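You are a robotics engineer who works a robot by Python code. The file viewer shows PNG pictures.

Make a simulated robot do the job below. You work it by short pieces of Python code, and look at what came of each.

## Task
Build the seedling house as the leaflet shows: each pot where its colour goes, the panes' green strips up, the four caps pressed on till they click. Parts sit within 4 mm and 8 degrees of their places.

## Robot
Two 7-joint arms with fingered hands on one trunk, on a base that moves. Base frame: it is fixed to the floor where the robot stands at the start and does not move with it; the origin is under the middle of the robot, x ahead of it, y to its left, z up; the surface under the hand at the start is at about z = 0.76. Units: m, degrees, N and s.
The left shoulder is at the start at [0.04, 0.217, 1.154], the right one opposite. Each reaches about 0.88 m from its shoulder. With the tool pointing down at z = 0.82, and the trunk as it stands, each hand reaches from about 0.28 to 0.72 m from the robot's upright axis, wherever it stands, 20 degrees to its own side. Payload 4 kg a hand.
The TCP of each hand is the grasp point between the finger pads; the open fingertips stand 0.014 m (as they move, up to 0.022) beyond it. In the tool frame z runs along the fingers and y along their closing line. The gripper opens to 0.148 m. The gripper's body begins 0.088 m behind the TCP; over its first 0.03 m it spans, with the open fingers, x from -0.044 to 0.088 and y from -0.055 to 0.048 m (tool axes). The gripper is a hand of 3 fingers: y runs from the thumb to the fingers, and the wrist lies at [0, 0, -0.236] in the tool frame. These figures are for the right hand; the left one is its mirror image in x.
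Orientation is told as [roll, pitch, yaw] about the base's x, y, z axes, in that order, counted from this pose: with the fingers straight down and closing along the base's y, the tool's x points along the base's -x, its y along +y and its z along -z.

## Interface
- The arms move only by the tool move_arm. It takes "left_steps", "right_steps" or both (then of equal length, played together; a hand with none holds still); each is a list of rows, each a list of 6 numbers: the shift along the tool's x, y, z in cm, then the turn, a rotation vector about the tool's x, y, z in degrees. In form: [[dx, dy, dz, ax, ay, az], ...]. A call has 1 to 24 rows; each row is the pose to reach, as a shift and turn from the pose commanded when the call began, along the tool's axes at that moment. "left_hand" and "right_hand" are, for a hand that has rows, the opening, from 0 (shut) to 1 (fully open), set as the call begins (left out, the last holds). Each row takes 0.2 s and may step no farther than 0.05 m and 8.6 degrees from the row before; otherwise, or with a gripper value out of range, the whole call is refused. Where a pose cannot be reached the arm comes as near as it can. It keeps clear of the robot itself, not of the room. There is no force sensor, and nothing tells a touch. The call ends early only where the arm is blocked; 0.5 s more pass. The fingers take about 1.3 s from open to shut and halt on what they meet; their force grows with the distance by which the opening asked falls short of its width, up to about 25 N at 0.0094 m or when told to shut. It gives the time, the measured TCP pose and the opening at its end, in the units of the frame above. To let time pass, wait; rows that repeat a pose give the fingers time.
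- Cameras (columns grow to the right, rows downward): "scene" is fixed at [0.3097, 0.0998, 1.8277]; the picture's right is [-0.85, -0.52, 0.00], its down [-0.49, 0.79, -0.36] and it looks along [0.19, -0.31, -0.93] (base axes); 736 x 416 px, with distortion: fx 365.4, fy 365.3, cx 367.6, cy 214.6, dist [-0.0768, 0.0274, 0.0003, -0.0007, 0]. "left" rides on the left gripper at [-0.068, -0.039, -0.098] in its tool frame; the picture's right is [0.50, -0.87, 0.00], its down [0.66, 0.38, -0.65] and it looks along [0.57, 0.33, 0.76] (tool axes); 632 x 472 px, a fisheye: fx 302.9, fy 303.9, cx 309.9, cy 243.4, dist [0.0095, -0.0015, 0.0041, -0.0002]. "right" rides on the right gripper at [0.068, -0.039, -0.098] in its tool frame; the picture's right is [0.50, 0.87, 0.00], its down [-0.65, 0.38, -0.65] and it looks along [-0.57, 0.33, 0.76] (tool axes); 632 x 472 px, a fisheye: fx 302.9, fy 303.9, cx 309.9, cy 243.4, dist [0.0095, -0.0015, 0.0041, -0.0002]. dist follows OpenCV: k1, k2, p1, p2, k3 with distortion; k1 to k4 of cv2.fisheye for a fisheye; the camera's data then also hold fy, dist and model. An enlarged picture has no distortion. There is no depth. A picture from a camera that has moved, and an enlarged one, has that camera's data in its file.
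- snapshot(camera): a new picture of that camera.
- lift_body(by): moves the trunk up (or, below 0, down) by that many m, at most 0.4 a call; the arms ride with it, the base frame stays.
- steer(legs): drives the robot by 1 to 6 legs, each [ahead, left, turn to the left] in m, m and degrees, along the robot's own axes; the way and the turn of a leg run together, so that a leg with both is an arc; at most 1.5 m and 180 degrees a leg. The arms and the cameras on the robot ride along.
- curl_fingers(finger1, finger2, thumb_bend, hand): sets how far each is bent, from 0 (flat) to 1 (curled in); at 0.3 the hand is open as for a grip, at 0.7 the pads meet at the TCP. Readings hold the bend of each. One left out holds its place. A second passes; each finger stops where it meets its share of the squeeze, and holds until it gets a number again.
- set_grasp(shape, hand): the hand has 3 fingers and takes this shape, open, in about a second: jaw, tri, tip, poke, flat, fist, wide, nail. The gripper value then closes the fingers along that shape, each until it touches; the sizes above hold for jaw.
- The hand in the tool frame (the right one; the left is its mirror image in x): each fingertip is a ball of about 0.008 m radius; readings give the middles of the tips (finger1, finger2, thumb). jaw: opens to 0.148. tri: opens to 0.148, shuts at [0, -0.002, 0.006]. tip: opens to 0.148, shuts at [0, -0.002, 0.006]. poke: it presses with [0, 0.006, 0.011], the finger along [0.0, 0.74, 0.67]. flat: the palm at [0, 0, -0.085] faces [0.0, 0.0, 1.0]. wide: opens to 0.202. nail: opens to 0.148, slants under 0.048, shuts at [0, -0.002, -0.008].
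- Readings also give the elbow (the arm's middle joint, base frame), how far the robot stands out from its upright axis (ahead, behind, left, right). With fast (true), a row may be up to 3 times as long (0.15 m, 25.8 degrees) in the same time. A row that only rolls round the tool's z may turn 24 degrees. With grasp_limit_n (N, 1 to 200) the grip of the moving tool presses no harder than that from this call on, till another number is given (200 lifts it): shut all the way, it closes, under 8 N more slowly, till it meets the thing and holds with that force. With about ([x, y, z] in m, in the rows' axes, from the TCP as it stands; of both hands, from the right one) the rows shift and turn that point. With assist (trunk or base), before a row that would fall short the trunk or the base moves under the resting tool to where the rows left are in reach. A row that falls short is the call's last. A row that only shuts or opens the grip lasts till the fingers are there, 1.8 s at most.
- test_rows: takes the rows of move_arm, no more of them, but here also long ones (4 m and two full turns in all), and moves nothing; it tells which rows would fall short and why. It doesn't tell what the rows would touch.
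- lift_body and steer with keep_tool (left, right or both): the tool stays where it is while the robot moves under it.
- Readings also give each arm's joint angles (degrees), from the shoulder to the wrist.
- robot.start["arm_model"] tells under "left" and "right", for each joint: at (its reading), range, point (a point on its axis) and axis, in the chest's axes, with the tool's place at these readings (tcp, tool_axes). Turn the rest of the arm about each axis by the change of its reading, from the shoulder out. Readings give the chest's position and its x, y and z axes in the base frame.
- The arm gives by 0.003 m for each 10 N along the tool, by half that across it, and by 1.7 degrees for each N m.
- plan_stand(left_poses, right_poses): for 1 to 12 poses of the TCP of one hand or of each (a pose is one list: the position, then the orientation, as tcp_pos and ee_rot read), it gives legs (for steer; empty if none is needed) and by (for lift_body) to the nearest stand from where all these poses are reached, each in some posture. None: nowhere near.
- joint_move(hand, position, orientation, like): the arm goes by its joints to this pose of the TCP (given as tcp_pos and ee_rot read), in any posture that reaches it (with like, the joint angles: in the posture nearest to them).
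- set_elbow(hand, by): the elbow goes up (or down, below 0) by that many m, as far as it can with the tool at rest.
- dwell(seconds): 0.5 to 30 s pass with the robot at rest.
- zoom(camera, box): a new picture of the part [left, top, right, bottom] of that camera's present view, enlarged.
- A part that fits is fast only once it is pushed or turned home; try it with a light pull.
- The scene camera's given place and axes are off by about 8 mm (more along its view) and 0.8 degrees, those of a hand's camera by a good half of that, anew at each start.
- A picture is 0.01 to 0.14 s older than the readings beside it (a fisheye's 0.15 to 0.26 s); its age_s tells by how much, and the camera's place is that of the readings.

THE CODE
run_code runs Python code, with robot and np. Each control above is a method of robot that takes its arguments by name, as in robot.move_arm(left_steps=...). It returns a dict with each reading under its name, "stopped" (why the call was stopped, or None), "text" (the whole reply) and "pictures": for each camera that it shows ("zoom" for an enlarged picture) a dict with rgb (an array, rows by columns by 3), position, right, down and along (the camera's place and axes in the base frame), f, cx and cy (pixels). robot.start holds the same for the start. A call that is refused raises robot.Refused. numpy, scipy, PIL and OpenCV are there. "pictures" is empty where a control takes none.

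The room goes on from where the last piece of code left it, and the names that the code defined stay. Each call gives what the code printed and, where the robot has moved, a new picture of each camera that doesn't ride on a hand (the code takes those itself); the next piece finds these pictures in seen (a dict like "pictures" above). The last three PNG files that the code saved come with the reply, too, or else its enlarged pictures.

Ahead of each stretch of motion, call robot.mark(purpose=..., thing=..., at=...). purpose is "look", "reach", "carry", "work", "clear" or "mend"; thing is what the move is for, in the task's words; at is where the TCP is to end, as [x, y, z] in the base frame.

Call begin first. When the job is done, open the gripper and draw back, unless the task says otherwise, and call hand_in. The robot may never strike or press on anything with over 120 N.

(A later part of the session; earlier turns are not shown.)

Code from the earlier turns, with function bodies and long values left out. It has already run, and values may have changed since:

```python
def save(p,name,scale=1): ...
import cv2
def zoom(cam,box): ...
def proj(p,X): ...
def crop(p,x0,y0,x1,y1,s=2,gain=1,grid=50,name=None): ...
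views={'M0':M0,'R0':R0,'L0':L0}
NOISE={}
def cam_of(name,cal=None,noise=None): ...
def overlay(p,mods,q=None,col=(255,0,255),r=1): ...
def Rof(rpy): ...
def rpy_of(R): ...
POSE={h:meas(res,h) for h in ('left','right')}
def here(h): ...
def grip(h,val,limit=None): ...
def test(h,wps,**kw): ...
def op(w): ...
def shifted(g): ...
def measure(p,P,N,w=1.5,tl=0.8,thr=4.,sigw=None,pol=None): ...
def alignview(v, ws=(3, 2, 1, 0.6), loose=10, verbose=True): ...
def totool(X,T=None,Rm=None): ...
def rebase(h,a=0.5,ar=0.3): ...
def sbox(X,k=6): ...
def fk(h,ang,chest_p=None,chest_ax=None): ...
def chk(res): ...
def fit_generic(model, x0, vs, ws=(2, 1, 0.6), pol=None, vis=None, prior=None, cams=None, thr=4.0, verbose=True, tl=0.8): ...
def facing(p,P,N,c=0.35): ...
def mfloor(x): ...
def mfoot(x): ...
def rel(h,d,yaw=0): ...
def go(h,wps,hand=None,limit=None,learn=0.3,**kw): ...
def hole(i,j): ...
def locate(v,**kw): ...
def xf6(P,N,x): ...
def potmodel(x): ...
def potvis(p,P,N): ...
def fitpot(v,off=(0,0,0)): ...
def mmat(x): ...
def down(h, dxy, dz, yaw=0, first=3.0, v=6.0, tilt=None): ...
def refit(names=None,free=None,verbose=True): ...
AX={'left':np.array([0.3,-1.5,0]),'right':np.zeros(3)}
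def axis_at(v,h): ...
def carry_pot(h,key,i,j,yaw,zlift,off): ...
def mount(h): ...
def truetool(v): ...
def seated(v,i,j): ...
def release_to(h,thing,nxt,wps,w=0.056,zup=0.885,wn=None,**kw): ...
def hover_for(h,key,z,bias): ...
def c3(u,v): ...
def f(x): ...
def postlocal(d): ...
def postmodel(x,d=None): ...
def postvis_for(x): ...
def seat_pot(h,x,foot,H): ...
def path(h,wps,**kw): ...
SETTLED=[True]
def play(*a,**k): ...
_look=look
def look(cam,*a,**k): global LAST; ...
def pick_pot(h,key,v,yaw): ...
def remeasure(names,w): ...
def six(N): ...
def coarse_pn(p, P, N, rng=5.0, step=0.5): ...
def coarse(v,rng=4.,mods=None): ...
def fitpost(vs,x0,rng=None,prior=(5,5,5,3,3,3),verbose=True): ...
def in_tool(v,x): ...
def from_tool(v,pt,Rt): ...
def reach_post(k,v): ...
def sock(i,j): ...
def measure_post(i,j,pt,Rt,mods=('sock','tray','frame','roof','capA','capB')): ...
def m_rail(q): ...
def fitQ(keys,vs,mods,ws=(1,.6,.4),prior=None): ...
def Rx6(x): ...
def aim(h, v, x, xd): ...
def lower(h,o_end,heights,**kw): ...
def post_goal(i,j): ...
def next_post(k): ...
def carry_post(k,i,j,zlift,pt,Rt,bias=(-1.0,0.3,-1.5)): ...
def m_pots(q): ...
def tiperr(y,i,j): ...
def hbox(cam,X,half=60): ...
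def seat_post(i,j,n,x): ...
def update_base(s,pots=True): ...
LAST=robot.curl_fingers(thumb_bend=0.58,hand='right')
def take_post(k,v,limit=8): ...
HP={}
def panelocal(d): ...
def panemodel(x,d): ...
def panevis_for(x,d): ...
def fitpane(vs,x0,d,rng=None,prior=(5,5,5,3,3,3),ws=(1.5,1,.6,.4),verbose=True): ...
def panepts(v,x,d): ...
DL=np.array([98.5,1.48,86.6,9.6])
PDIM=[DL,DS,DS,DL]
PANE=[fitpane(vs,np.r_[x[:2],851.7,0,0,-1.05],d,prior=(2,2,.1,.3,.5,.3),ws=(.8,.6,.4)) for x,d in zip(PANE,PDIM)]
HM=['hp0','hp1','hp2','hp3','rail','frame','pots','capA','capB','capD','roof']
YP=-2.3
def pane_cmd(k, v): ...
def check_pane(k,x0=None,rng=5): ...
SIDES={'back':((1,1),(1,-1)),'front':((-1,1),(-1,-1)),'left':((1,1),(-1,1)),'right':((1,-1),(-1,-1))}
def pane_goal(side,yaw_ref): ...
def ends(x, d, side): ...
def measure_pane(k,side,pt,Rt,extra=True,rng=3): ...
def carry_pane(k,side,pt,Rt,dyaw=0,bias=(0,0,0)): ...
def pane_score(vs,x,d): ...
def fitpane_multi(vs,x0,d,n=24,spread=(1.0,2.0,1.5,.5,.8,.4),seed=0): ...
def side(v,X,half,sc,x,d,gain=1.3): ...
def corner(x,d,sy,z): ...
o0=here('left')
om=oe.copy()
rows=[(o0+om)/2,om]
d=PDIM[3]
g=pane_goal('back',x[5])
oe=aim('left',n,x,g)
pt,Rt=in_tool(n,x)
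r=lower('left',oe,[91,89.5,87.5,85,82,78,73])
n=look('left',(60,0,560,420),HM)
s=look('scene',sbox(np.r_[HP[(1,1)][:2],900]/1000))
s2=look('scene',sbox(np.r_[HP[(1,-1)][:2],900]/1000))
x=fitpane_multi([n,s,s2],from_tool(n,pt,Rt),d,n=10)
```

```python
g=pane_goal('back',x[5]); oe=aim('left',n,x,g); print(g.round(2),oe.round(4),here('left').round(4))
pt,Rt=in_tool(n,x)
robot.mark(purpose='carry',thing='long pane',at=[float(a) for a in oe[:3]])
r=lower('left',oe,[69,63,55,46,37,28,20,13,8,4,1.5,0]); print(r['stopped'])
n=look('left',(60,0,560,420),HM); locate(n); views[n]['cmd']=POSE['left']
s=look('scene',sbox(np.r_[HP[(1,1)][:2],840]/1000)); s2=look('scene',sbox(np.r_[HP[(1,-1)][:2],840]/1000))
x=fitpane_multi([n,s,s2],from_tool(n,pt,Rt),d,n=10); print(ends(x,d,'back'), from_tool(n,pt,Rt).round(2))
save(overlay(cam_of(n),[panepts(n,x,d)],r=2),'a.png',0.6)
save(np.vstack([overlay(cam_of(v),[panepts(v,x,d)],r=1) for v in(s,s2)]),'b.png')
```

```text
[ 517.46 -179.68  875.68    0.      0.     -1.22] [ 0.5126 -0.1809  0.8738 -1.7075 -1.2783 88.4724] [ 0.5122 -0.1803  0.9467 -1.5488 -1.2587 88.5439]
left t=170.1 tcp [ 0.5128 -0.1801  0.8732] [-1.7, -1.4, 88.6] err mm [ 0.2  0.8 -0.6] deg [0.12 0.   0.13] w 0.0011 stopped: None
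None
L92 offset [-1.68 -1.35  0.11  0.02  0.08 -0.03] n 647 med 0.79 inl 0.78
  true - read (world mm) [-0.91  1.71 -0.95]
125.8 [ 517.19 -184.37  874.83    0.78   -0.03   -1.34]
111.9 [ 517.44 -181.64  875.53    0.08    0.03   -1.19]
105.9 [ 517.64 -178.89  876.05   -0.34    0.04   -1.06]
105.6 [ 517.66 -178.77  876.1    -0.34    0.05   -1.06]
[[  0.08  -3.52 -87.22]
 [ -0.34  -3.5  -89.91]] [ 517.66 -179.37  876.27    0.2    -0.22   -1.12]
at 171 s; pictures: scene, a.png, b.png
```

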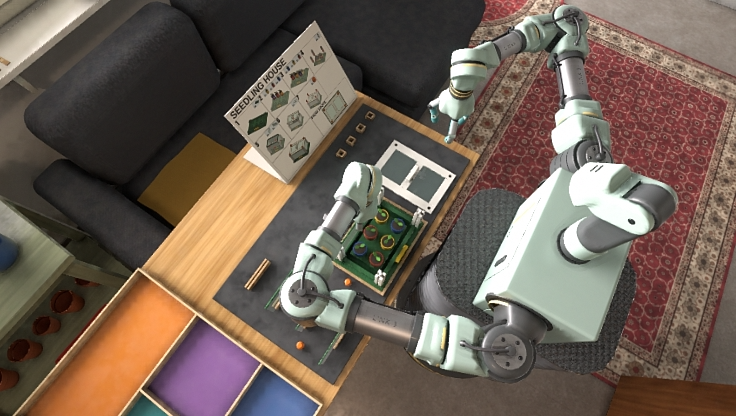

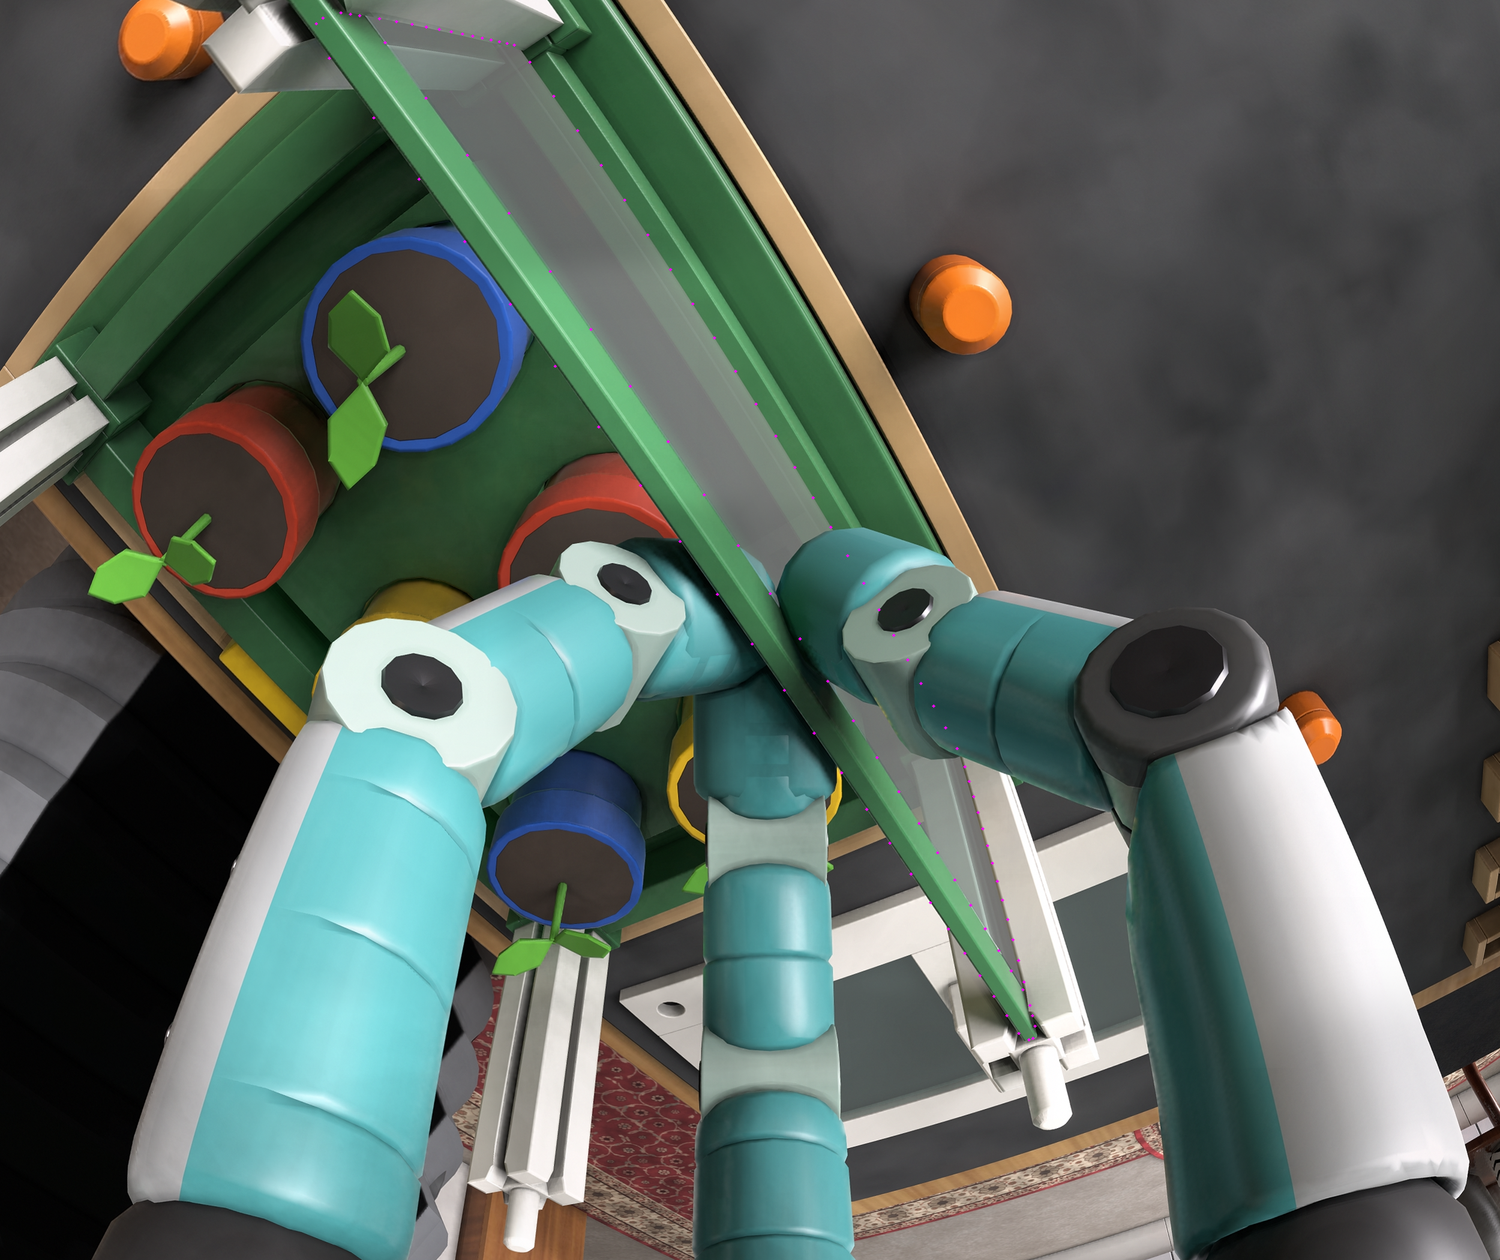

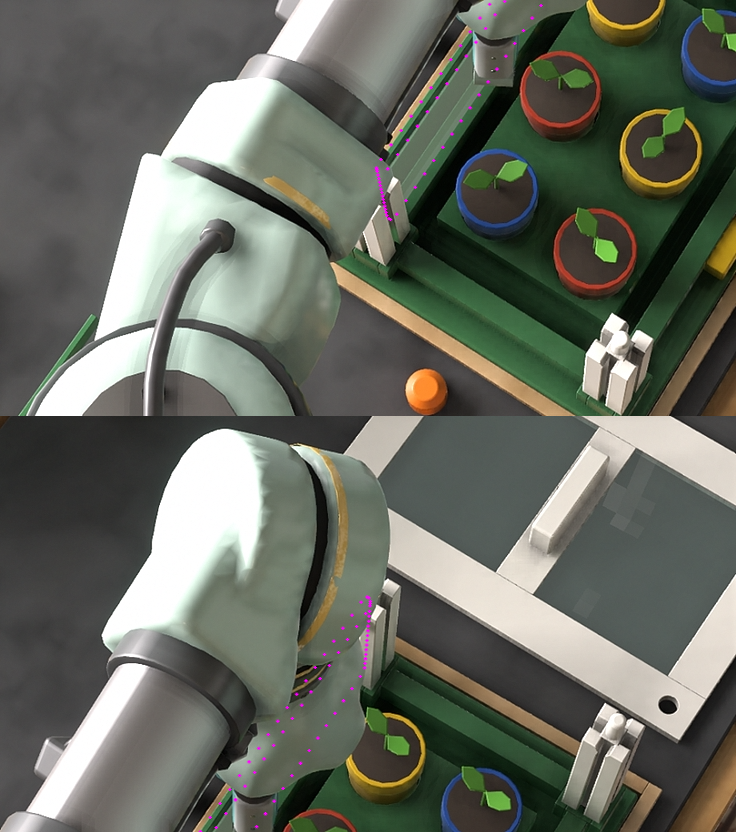

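```python
def pane_T(k,dz=6):
    Rg=Rof([0,0,PANE[k][5]+90]); return (PANE[k][:3]-[0,0,dz]-Rg@(AX['left']+[0,YP,0]))/1000
Tg=pane_T(0); print(Tg)
print(robot.plan_stand(left_poses=[[*Tg,0,0,89],[Tg[0],Tg[1],0.995,0,0,89],[0.378,-0.177,0.995,0,0,89],[0.378,-0.177,0.872,0,0,89]])['text'])
p0=here('left')[:3]
test('left',[([p0[0],p0[1],0.93],89),([Tg[0],Tg[1],0.93],89),(Tg,89),([Tg[0],Tg[1],0.995],89),([0.378,-0.177,0.995],89),([0.378,-0.177,0.872],89)])
robot.mark(purpose='clear',thing='long pane',at=[float(p0[0]),float(p0[1]),0.92])
r=grip('left',op(0.045)); print(r['left_bend'])
s=look('scene',sbox(np.array([0.45,0.1,0.82]),4))
save(overlay(cam_of(s),[panepts(s,PANE[k],PDIM[k]) for k in(0,1,2)],r=1),'a.png')
save(robot.snapshot(camera='left')['pictures']['left']['rgb'],'b.png')
```

```text
[0.3959 0.1009 0.8458]
legs: []
by: 0.0
23 every row is in reach
left fingertips at the last pose, as now bent (base frame): [[0.373, -0.171, 0.866], [0.373, -0.183, 0.867], [0.387, -0.177, 0.866]]
left t=172.0 tcp [ 0.5128 -0.1803  0.8735] [-1.9, -1.3, 88.7] err mm [ 0.2  0.6 -0.3] deg [ 0.02 -0.19  0.22] w 0.0441 stopped: None
[0.58, 0.58, 0.58]
at 172 s; pictures: scene, a.png, b.png
```

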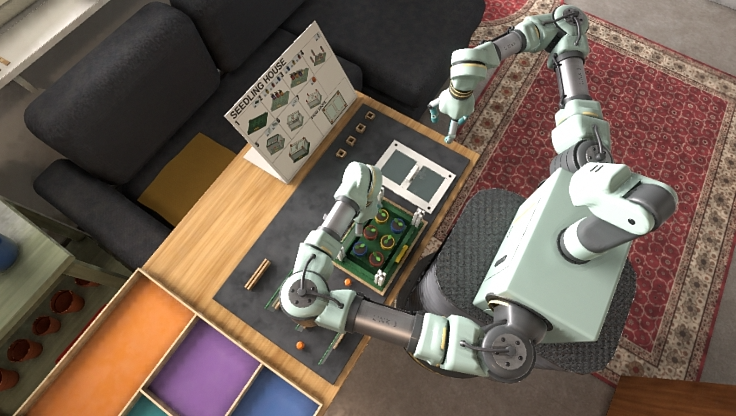

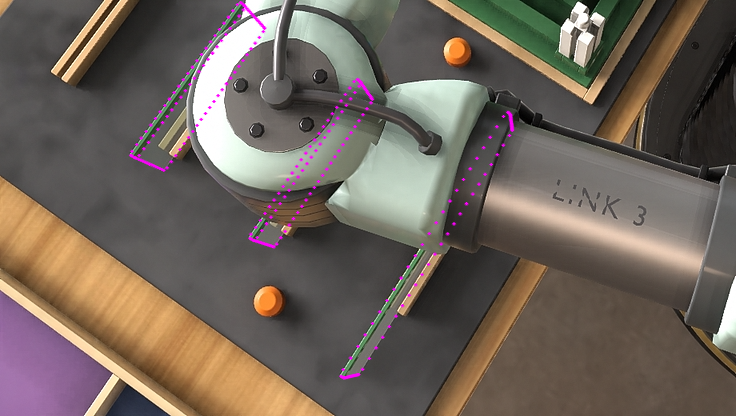

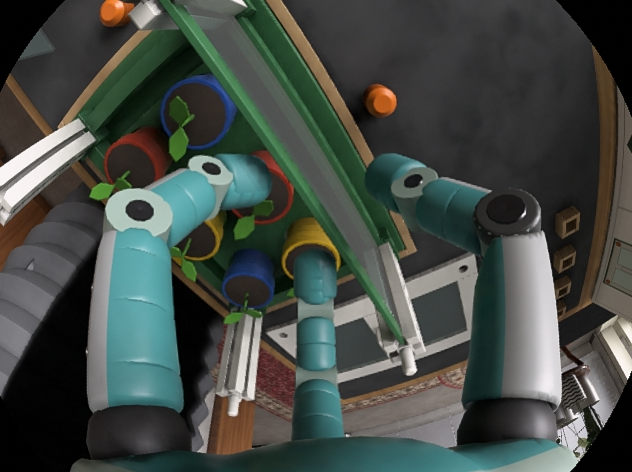

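```python
def reach_pane(k,zup=0.935):
    Tg=pane_T(k); p0=here('left')[:3]; yw=PANE[k][5]+90
    robot.mark(purpose='reach',thing='long pane' if k in(0,3) else 'short pane',at=[float(a) for a in Tg])
    go('left',[([p0[0],p0[1],zup],here('left')[3:]),([Tg[0],Tg[1],zup],yw),([Tg[0],Tg[1],0.878],yw)],blend=[0.025,0.04],learn=0,vstart=0.012,vend=0.008)
    n=look('left',(100,0,520,400),[],name='tmp'); NOISE.pop('tmp',None); views['tmp']['cmd']=POSE['left']
    x=fitpane(['tmp'],PANE[k],PDIM[k],rng=4); x=fitpane_multi(['tmp'],x,PDIM[k],n=10)
    save(overlay(cam_of('tmp'),[panepts('tmp',x,PDIM[k])],r=3),'a.png',0.55)
    T,R=truetool('tmp'); print('pane',x.round(2),'tool',(T*1000).round(1),rpy_of(R).round(2))
    pt,Rt=in_tool('tmp',x); print('pane in tool',(pt-AX['left']).round(2)); return x
x=reach_pane(0)
```

```text
left t=174.9 tcp [0.3964 0.1017 0.8812] [-0.1, -0.1, 88.9] err mm [0.5 0.8 3.2] deg [ 0.1  -0.1  -0.05] w 0.0443 stopped: None
fit [401.2   99.74 852.89  -0.04   0.15  -1.03] sd [0.05 0.24 0.16 0.16 0.04 0.03] n [95] med 0.35 inl 0.86
77.8 [401.2   99.74 852.89  -0.04   0.15  -1.03]
77.8 [401.2   99.73 852.89  -0.04   0.15  -1.03]
77.8 [401.2   99.73 852.89  -0.04   0.15  -1.03]
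77.8 [401.2   99.74 852.89  -0.04   0.15  -1.03]
pane [401.2   99.74 852.89  -0.04   0.15  -1.03] tool [397.7 101.  878.9] [-0.06 -0.11 89.03]
pane in tool [ 0.97 -1.88 26.04]
at 175 s; pictures: scene, a.png
```

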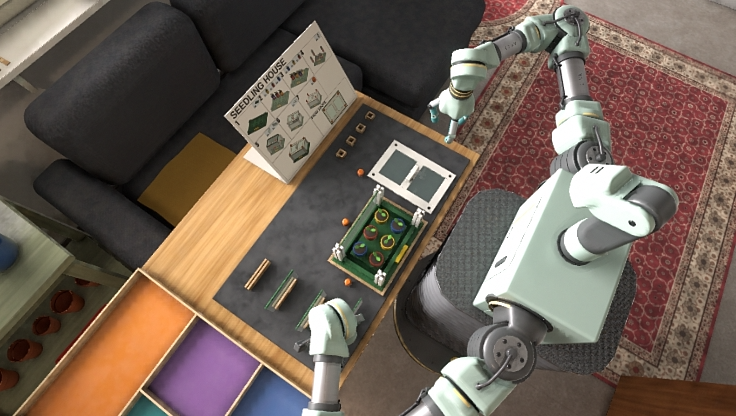

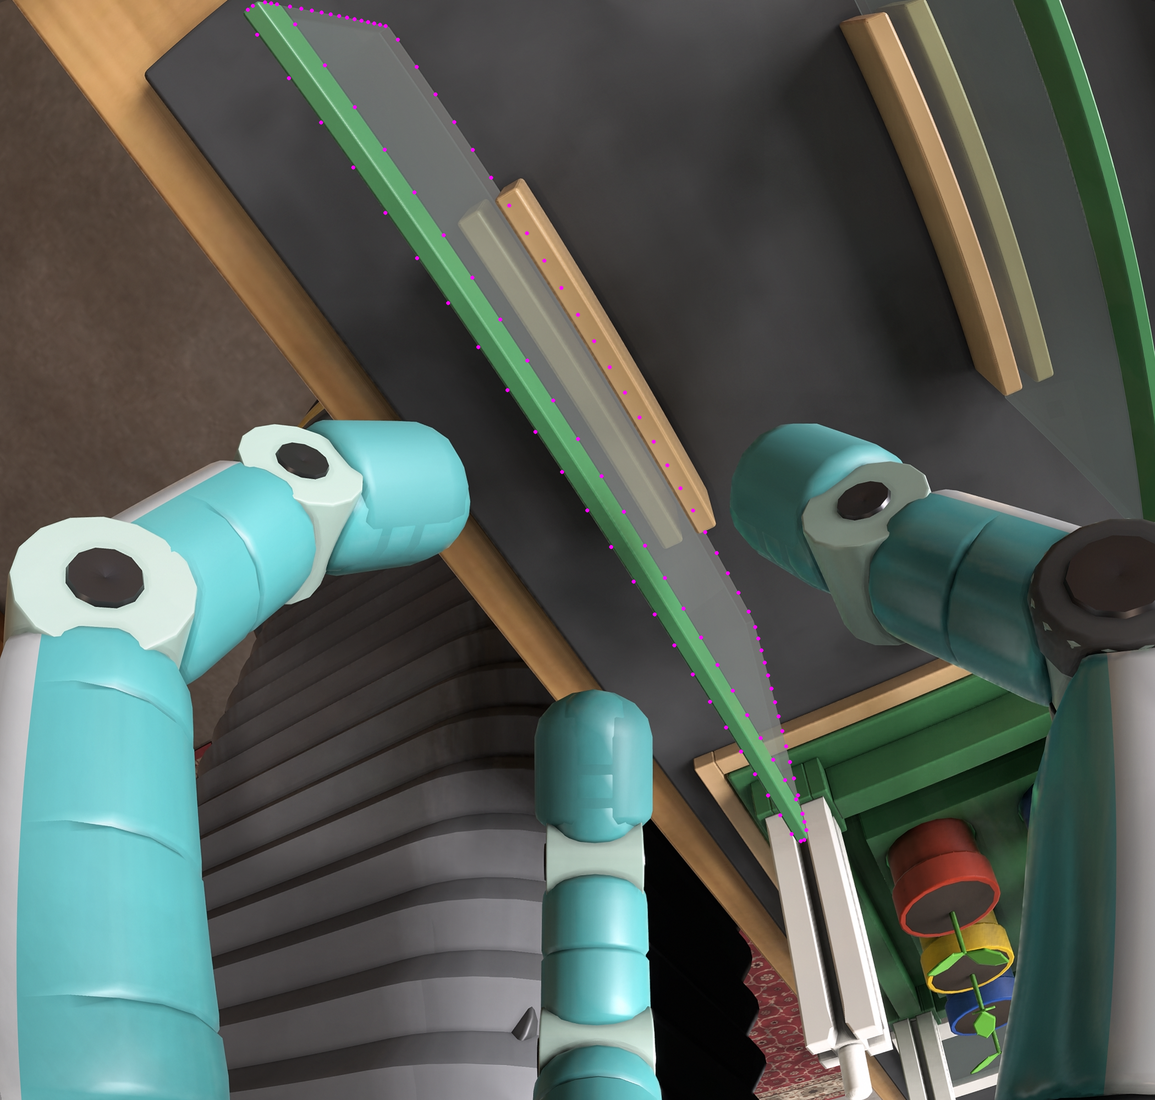

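```python
def take_pane(k,x,dz=5):
    pt,Rt=in_tool('tmp',x); e=pt-AX['left']-[0,YP,-dz]; dw=POSE['left'][1]@e; print('move',dw.round(2))
    down('left',dw[:2],-dw[2],first=5,v=8)
    r=grip('left',0,8); print(r['left_bend'])
    global LAST; LAST=robot.dwell(seconds=0.5); SETTLED[0]=True
    NOISE.pop('tmp',None)
    n=_look('left',(100,0,520,400),name='tmp'); x=fitpane_multi(['tmp'],x,PDIM[k],n=12,spread=(1,1,1,.2,.5,.3))
    save(overlay(cam_of('tmp'),[panepts('tmp',x,PDIM[k])],r=3),'c.png',0.45)
    pt,Rt=in_tool('tmp',x); print('pane in tool',(pt-AX['left']).round(2),'world',x.round(2)); return x,pt,Rt
x,pt,Rt=take_pane(0,x)
s=look('scene',sbox(np.array([0.45,-0.178,0.83]),3.6))
save(overlay(cam_of(s),['hp0','hp1','hp2','hp3','rail',panepts(s,pane_goal('back',0),DL)],r=1),'a.png',2)
```

```text
move [ -0.44  -0.96 -31.04]
left t=177.2 tcp [0.3963 0.1011 0.8461] [-0.1, -0.1, 88.9] err mm [ 0.8  1.1 -0.9] deg [ 0.1  -0.1  -0.05] w 0.0443 stopped: None
left t=179.4 tcp [0.3956 0.0997 0.8475] [-0.1, -0.1, 88.9] err mm [ 0.1 -0.3  0.5] deg [ 0.1  -0.1  -0.05] w 0.005 stopped: None
[0.68, 0.69, 0.68]
65.2 [400.81  95.73 850.43   0.11   0.64  -1.21]
62.9 [401.51 101.18 852.22  -0.58   0.75  -1.01]
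62.9 [401.51 101.2  852.22  -0.58   0.75  -1.01]
62.6 [401.51 101.2  852.22  -0.58   0.75  -1.01]
pane in tool [ 4.5  -2.7  -4.98] world [400.81  95.73 850.43   0.11   0.64  -1.21]
at 180 s; pictures: scene, c.png, a.png
```

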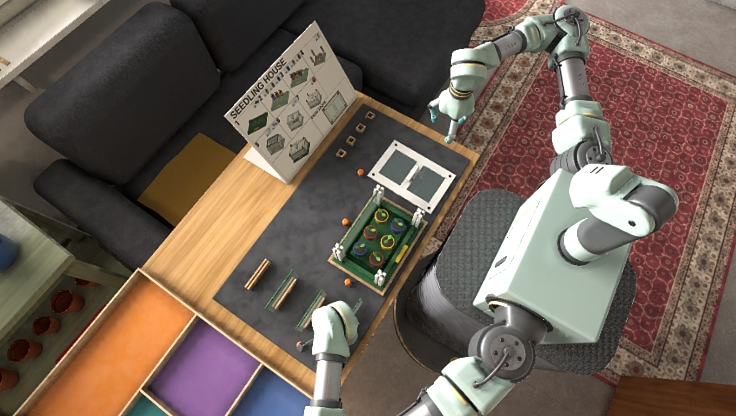

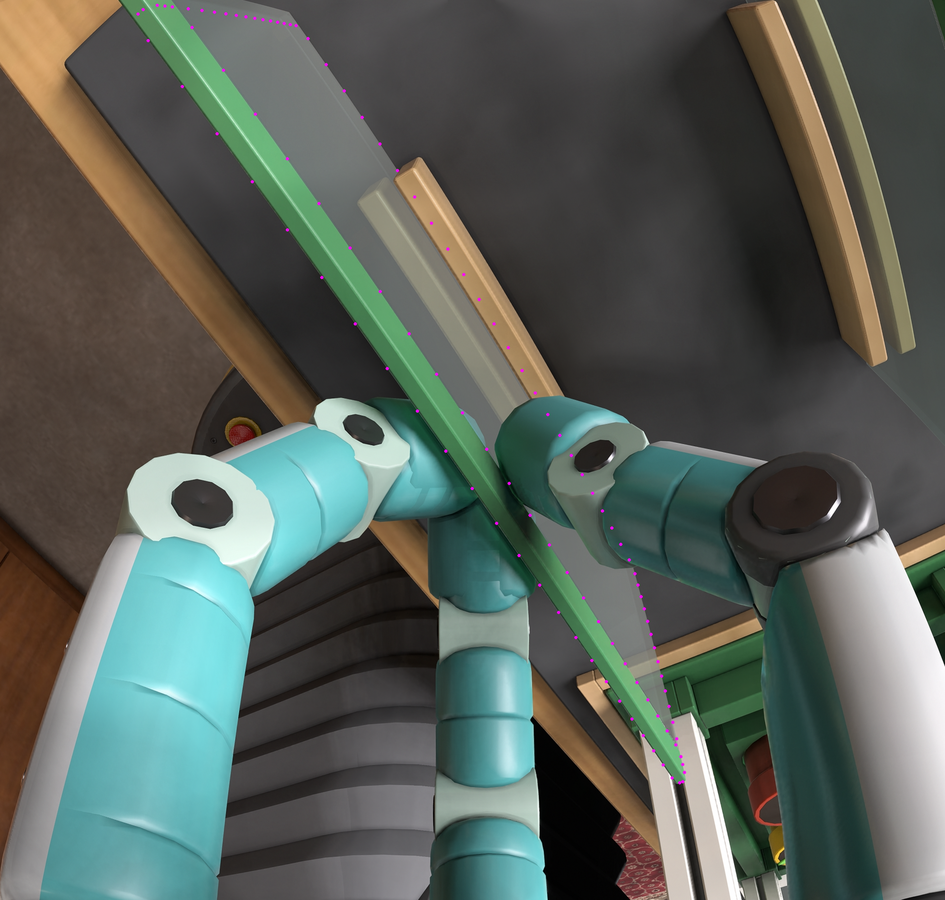

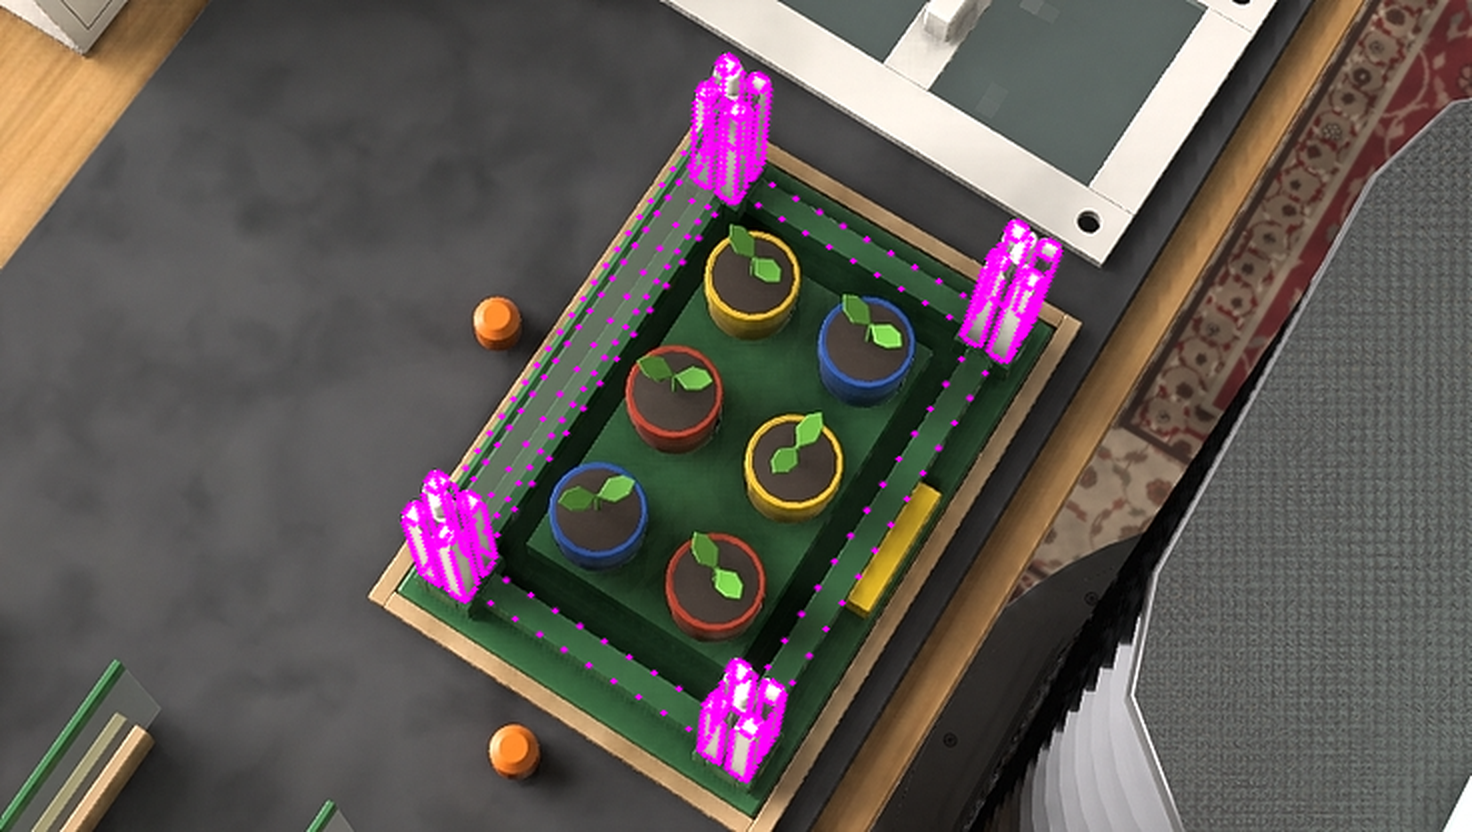

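```python
print(LAST['left_width'],LAST['left_bend'])
x=fitpane(['tmp'],[401.4,100.5,852.2,-0.1,0.6,-1.03],DL,prior=(1,.3,1,.2,1,1),ws=(1,.6,.4)); pt,Rt=in_tool('tmp',x); print(pt-AX['left'])
save(overlay(cam_of('tmp'),[panepts('tmp',x,DL)],r=3),'c.png',0.45)
def refit_posts(extra=(),ijs=None):
    for ij in (ijs or HP):
        s=look('scene',sbox(np.r_[HP[ij][:2],850]/1000))
        y=fitpost([s]+list(extra),HP[ij],prior=(2,2,.1,2,2,2)); print(ij,(y-HP[ij]).round(2)); yield ij,y
new=dict(refit_posts())
```

```text
0.0056 [0.7, 0.71, 0.68]
fit [401.56 100.67 852.38  -0.33   0.77  -1.07] sd [0.06 0.33 0.19 0.17 0.05 0.04] n [76] med 0.49 inl 0.92
[-0.4541 -3.3667 -6.9203]
fit [519.49 -75.01 876.72   0.01   0.13  -1.43] sd [0.09 0.07 0.1  0.08 0.09 0.29] n [157] med 0.46 inl 0.92
(1, 1) [-0.19  0.14  0.01 -0.06 -0.08  0.  ]
fit [383.95 -72.34 876.93  -0.02   0.13  -1.53] sd [0.07 0.07 0.1  0.09 0.07 0.26] n [158] med 0.49 inl 0.93
(-1, 1) [-0.06  0.02  0.   -0.22 -0.01  0.06]
fit [ 379.98 -281.54  876.83   -0.16    0.14   -1.65] sd [0.08 0.09 0.1  0.11 0.08 0.28] n [156] med 0.64 inl 0.88
(-1, -1) [ 0.13  0.01 -0.   -0.09  0.07 -0.01]
fit [ 515.03 -284.16  876.9    -0.09    0.06   -2.59] sd [0.08 0.09 0.1  0.1  0.08 0.3 ] n [158] med 0.55 inl 0.89
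(1, -1) [-0.2   0.05  0.    0.02  0.07 -0.19]
at 180 s; pictures: c.png
```

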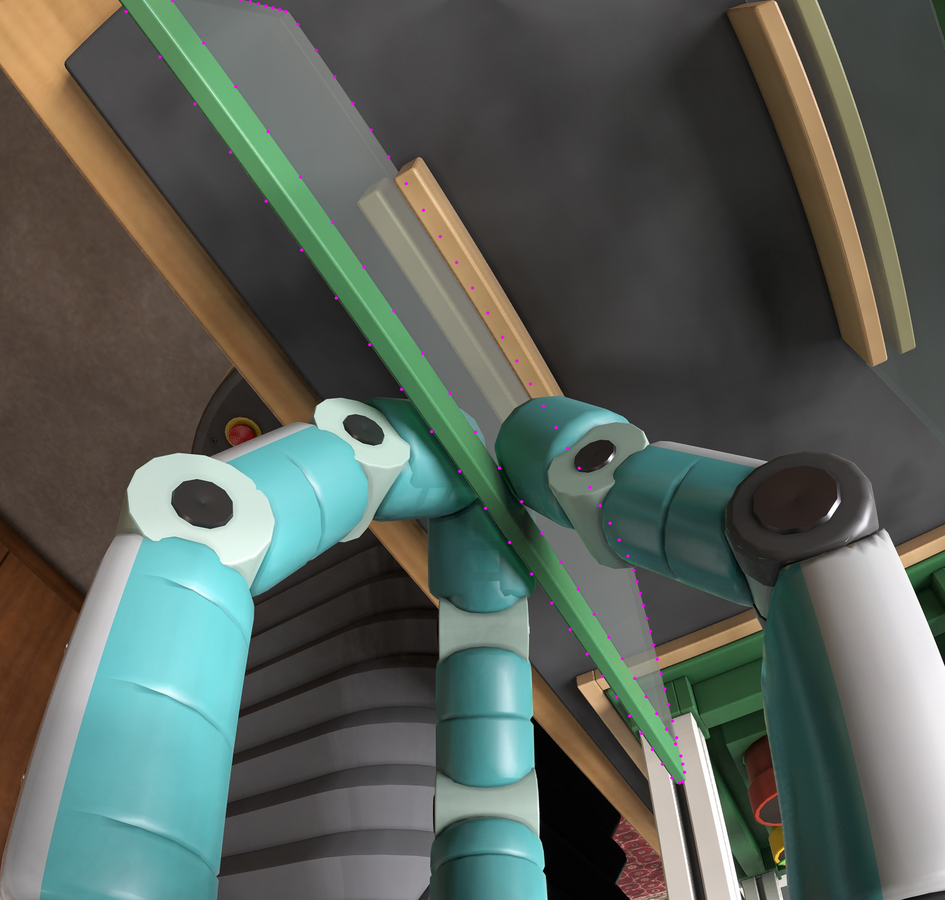

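```python
HP.update(new)
print(LAST['left_fingertips'],LAST['left_bend'],LAST['left_width'])
print(LAST['text'][:900])
z=zoom('left',(250,140,410,290)); save(z['rgb'],'a.png')
```

```text
[[-0.0076, 0.0047, 0.0038], [0.0049, 0.0048, 0.0051], [0.0, -0.0105, 0.0052]] [0.7, 0.71, 0.68] 0.0056
time_s: 179.9
left_tcp_pos: [0.3957, 0.1, 0.8471]
left_ee_rot: [-0.1, -0.1, 88.9]
left_width: 0.0056
left_shape: jaw
left_bend: [0.7, 0.71, 0.68]
left_fingertips: [[-0.0076, 0.0047, 0.0038], [0.0049, 0.0048, 0.0051], [0.0, -0.0105, 0.0052]]
left_joint angles: [85.2, 72.4, -99.3, 134.0, -131.5, 98.2, 31.5]
left_elbow: [0.2394, 0.3151, 1.136]
right_tcp_pos: [0.4297, -0.5313, 0.959]
right_ee_rot: [0.0, 0.3, 87.2]
right_width: 0.0658
right_shape: jaw
right_bend: [0.53, 0.52, 0.52]
right_fingertips: [[0.0357, 0.0204, 0.0059], [-0.0354, 0.0215, 0.0062], [-0.0005, -0.0407, 0.0054]]
right_joint angles: [100.7, 66.4, -94.8, 130.0, -119.1, 110.2, 30.9]
right_elbow: [0.2732, -0.7819, 1.1814]
trunk travel left (down, up): [-0.32, 0.185]
robot x, y, heading: [0.0645, -0.2444, 0.4]
stands out: [0.443, 0.276, 0.639, 0.589]
chest position: [0.0671, -0.2252, 1.1533]
chest axes: [[1.0, 0.0032, -0.0033], [
at 180 s; pictures: a.png
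```

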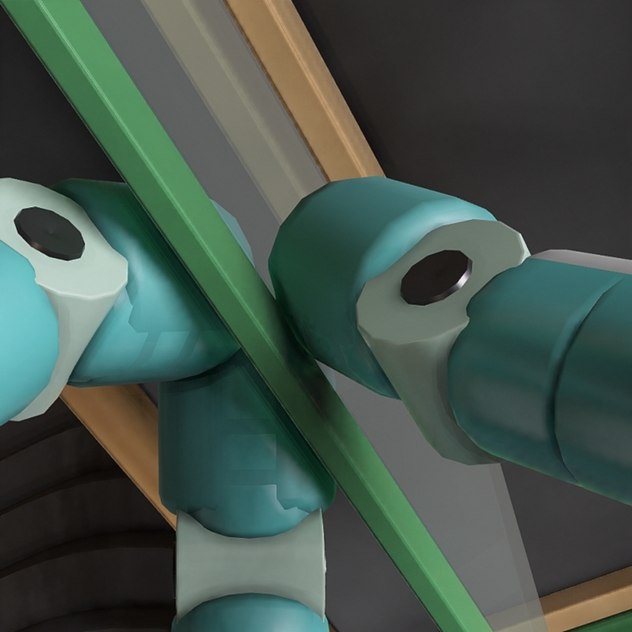

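```python
robot.mark(purpose='carry',thing='long pane',at=[0.378,-0.177,0.87])
r=play('left',np.array([rel('left',[0,0,z]) for z in(3,7,12)])); print(r['left_fingertips'],r['left_bend'])
n=look('left',(100,0,520,400),name='tmp'); NOISE.pop('tmp',None)
x=fitpane_multi(['tmp'],from_tool('tmp',pt,Rt),DL,n=12,spread=(1,.5,1.5,.2,.5,.3)); print(from_tool('tmp',pt,Rt).round(2))
save(overlay(cam_of('tmp'),[panepts('tmp',from_tool('tmp',pt,Rt),DL)],r=3),'c.png',0.45)
```

```text
left t=181.0 tcp [0.3955 0.1001 0.8601] [-0.1, -0.1, 88.9] err mm [0.  0.1 1.1] deg [ 0.1  -0.1  -0.05] w 0.0056 stopped: None
[[-0.0076, 0.0047, 0.0038], [0.0056, 0.0036, 0.0053], [0.0, -0.0105, 0.0052]] [0.7, 0.71, 0.68]
63.7 [398.37 104.44 858.19  -1.26  -0.    -1.03]
63.6 [399.51 102.4  862.06  -2.78   0.04  -0.55]
63.4 [401.05 102.49 866.87  -1.44   0.77  -0.99]
63.4 [401.05 102.5  866.87  -1.44   0.77  -0.99]
[401.09 101.92 866.81  -0.36   0.75  -1.07]
at 181 s; pictures: scene, c.png
```

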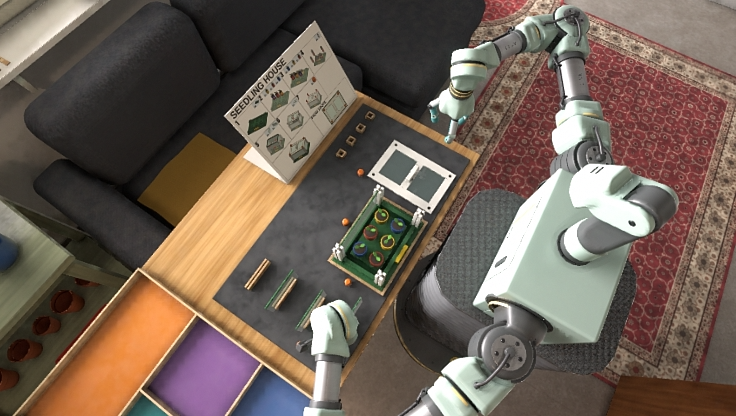

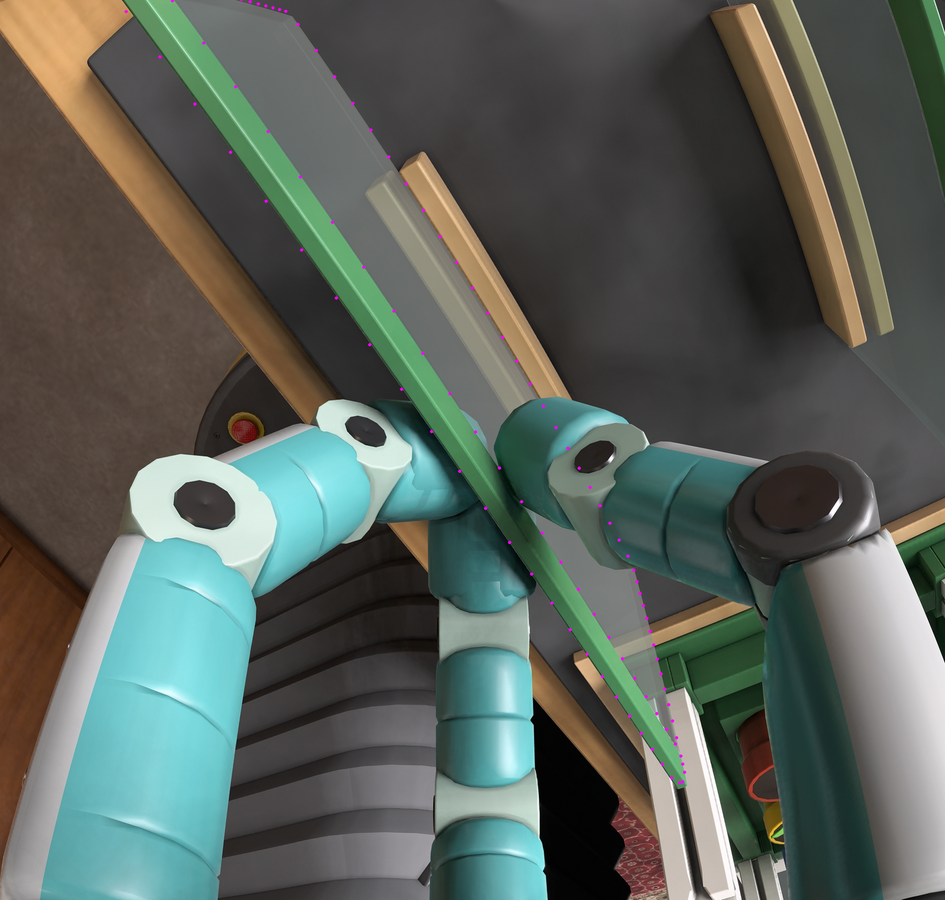

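```python
x=np.array([401.05,102.49,866.87,-1.44,0.77,-0.99]); pt,Rt=in_tool('tmp',x)
def rview(box=(60,0,560,420),mods=None):
    v=_look('right',box,mods or HM); locate(v); return v
def measure_pane(k,sd,pt,Rt,right=True,nn=20):
    d=PDIM[k]
    n=look('left',(60,0,560,420),HM); locate(n); views[n]['cmd']=POSE['left']
    x0=from_tool(n,pt,Rt); vs=[n]
    for ij in SIDES[sd]: vs.append(look('scene',sbox(np.r_[HP[ij][:2],x0[2]-60]/1000)))
    if right: vs.append(rview())
    x=fitpane_multi(vs,x0,d,n=nn); print('from tool',x0.round(2),'ends',ends(x,d,sd).tolist())
    save(overlay(cam_of(n),[panepts(n,x,d)],r=2),'a.png',0.5)
    save(np.vstack([overlay(cam_of(v),[panepts(v,x,d)],r=1) for v in vs[1:3]]),'b.png',1.3)
    if right: save(overlay(cam_of(vs[-1]),[panepts(vs[-1],x,d)],r=2),'c.png',0.5)
    return vs,x
def carry_pane(k,sd,x,pt,Rt,dyaw=0,bias=(0,0,0),h=108.5,via=None,**kw):
    # x: pane's pose now (view 'tmp'); the tool is turned so that the pane hangs true
    o=here('left'); g=pane_goal(sd,PANE[k][5]+dyaw); Rg=Rx6(g)@Rt.T
    ori=rpy_of(Rg); ori[2]+=360*np.round((o[5]+dyaw-ori[2])/360)
    t=(g[:3]+[0,0,h]-Rg@pt+bias)/1000; print(t,ori)
    robot.mark(purpose='carry',thing='long pane' if k in(0,3) else 'short pane',at=[float(t[0]),float(t[1]),float(t[2]-h/1000)])
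    go('left',[([o[0],o[1],t[2]+0.012],o[3:])]+(via or [])+[([t[0],t[1],t[2]+0.012],ori),(t,ori)],blend=[0.045]+[0.04]*len(via or [])+[0.02],vend=0.007,vstart=0.008,learn=0)
    return measure_pane(k,sd,pt,Rt,**kw)
vs,x=carry_pane(0,'front',x,pt,Rt)
```

```text
[ 0.3771 -0.1774  0.9771] [-0.885  -1.5636 88.8862]
left t=184.4 tcp [ 0.3778 -0.1778  0.9792] [-0.9, -1.7, 89.0] err mm [ 0.7 -0.4  2.1] deg [ 0.14 -0.02  0.11] w 0.0058 stopped: None
L104 offset [-2.13 -3.13  2.07  0.06 -0.    0.04] n 628 med 0.71 inl 0.84
  true - read (world mm) [-1.24  2.07 -3.58]
R107 offset [-2.39  1.19 -0.05 -0.1   0.16  0.01] n 667 med 0.55 inl 0.88
  true - read (world mm) [1.73 1.87 0.81]
144.4 [ 382.06 -175.02  983.14    0.75    1.1    -0.81]
144.3 [ 382.06 -175.01  983.15    0.75    1.11   -0.81]
144.3 [ 382.06 -175.01  983.14    0.74    1.1    -0.81]
144.3 [ 382.06 -175.    983.15    0.74    1.11   -0.81]
from tool [ 381.68 -174.91  982.81    0.12   -0.08   -1.03] ends [[-2.06, 3.03, 21.05], [-1.17, 3.05, 18.48]]
at 185 s; pictures: scene, a.png, b.png, c.png
```

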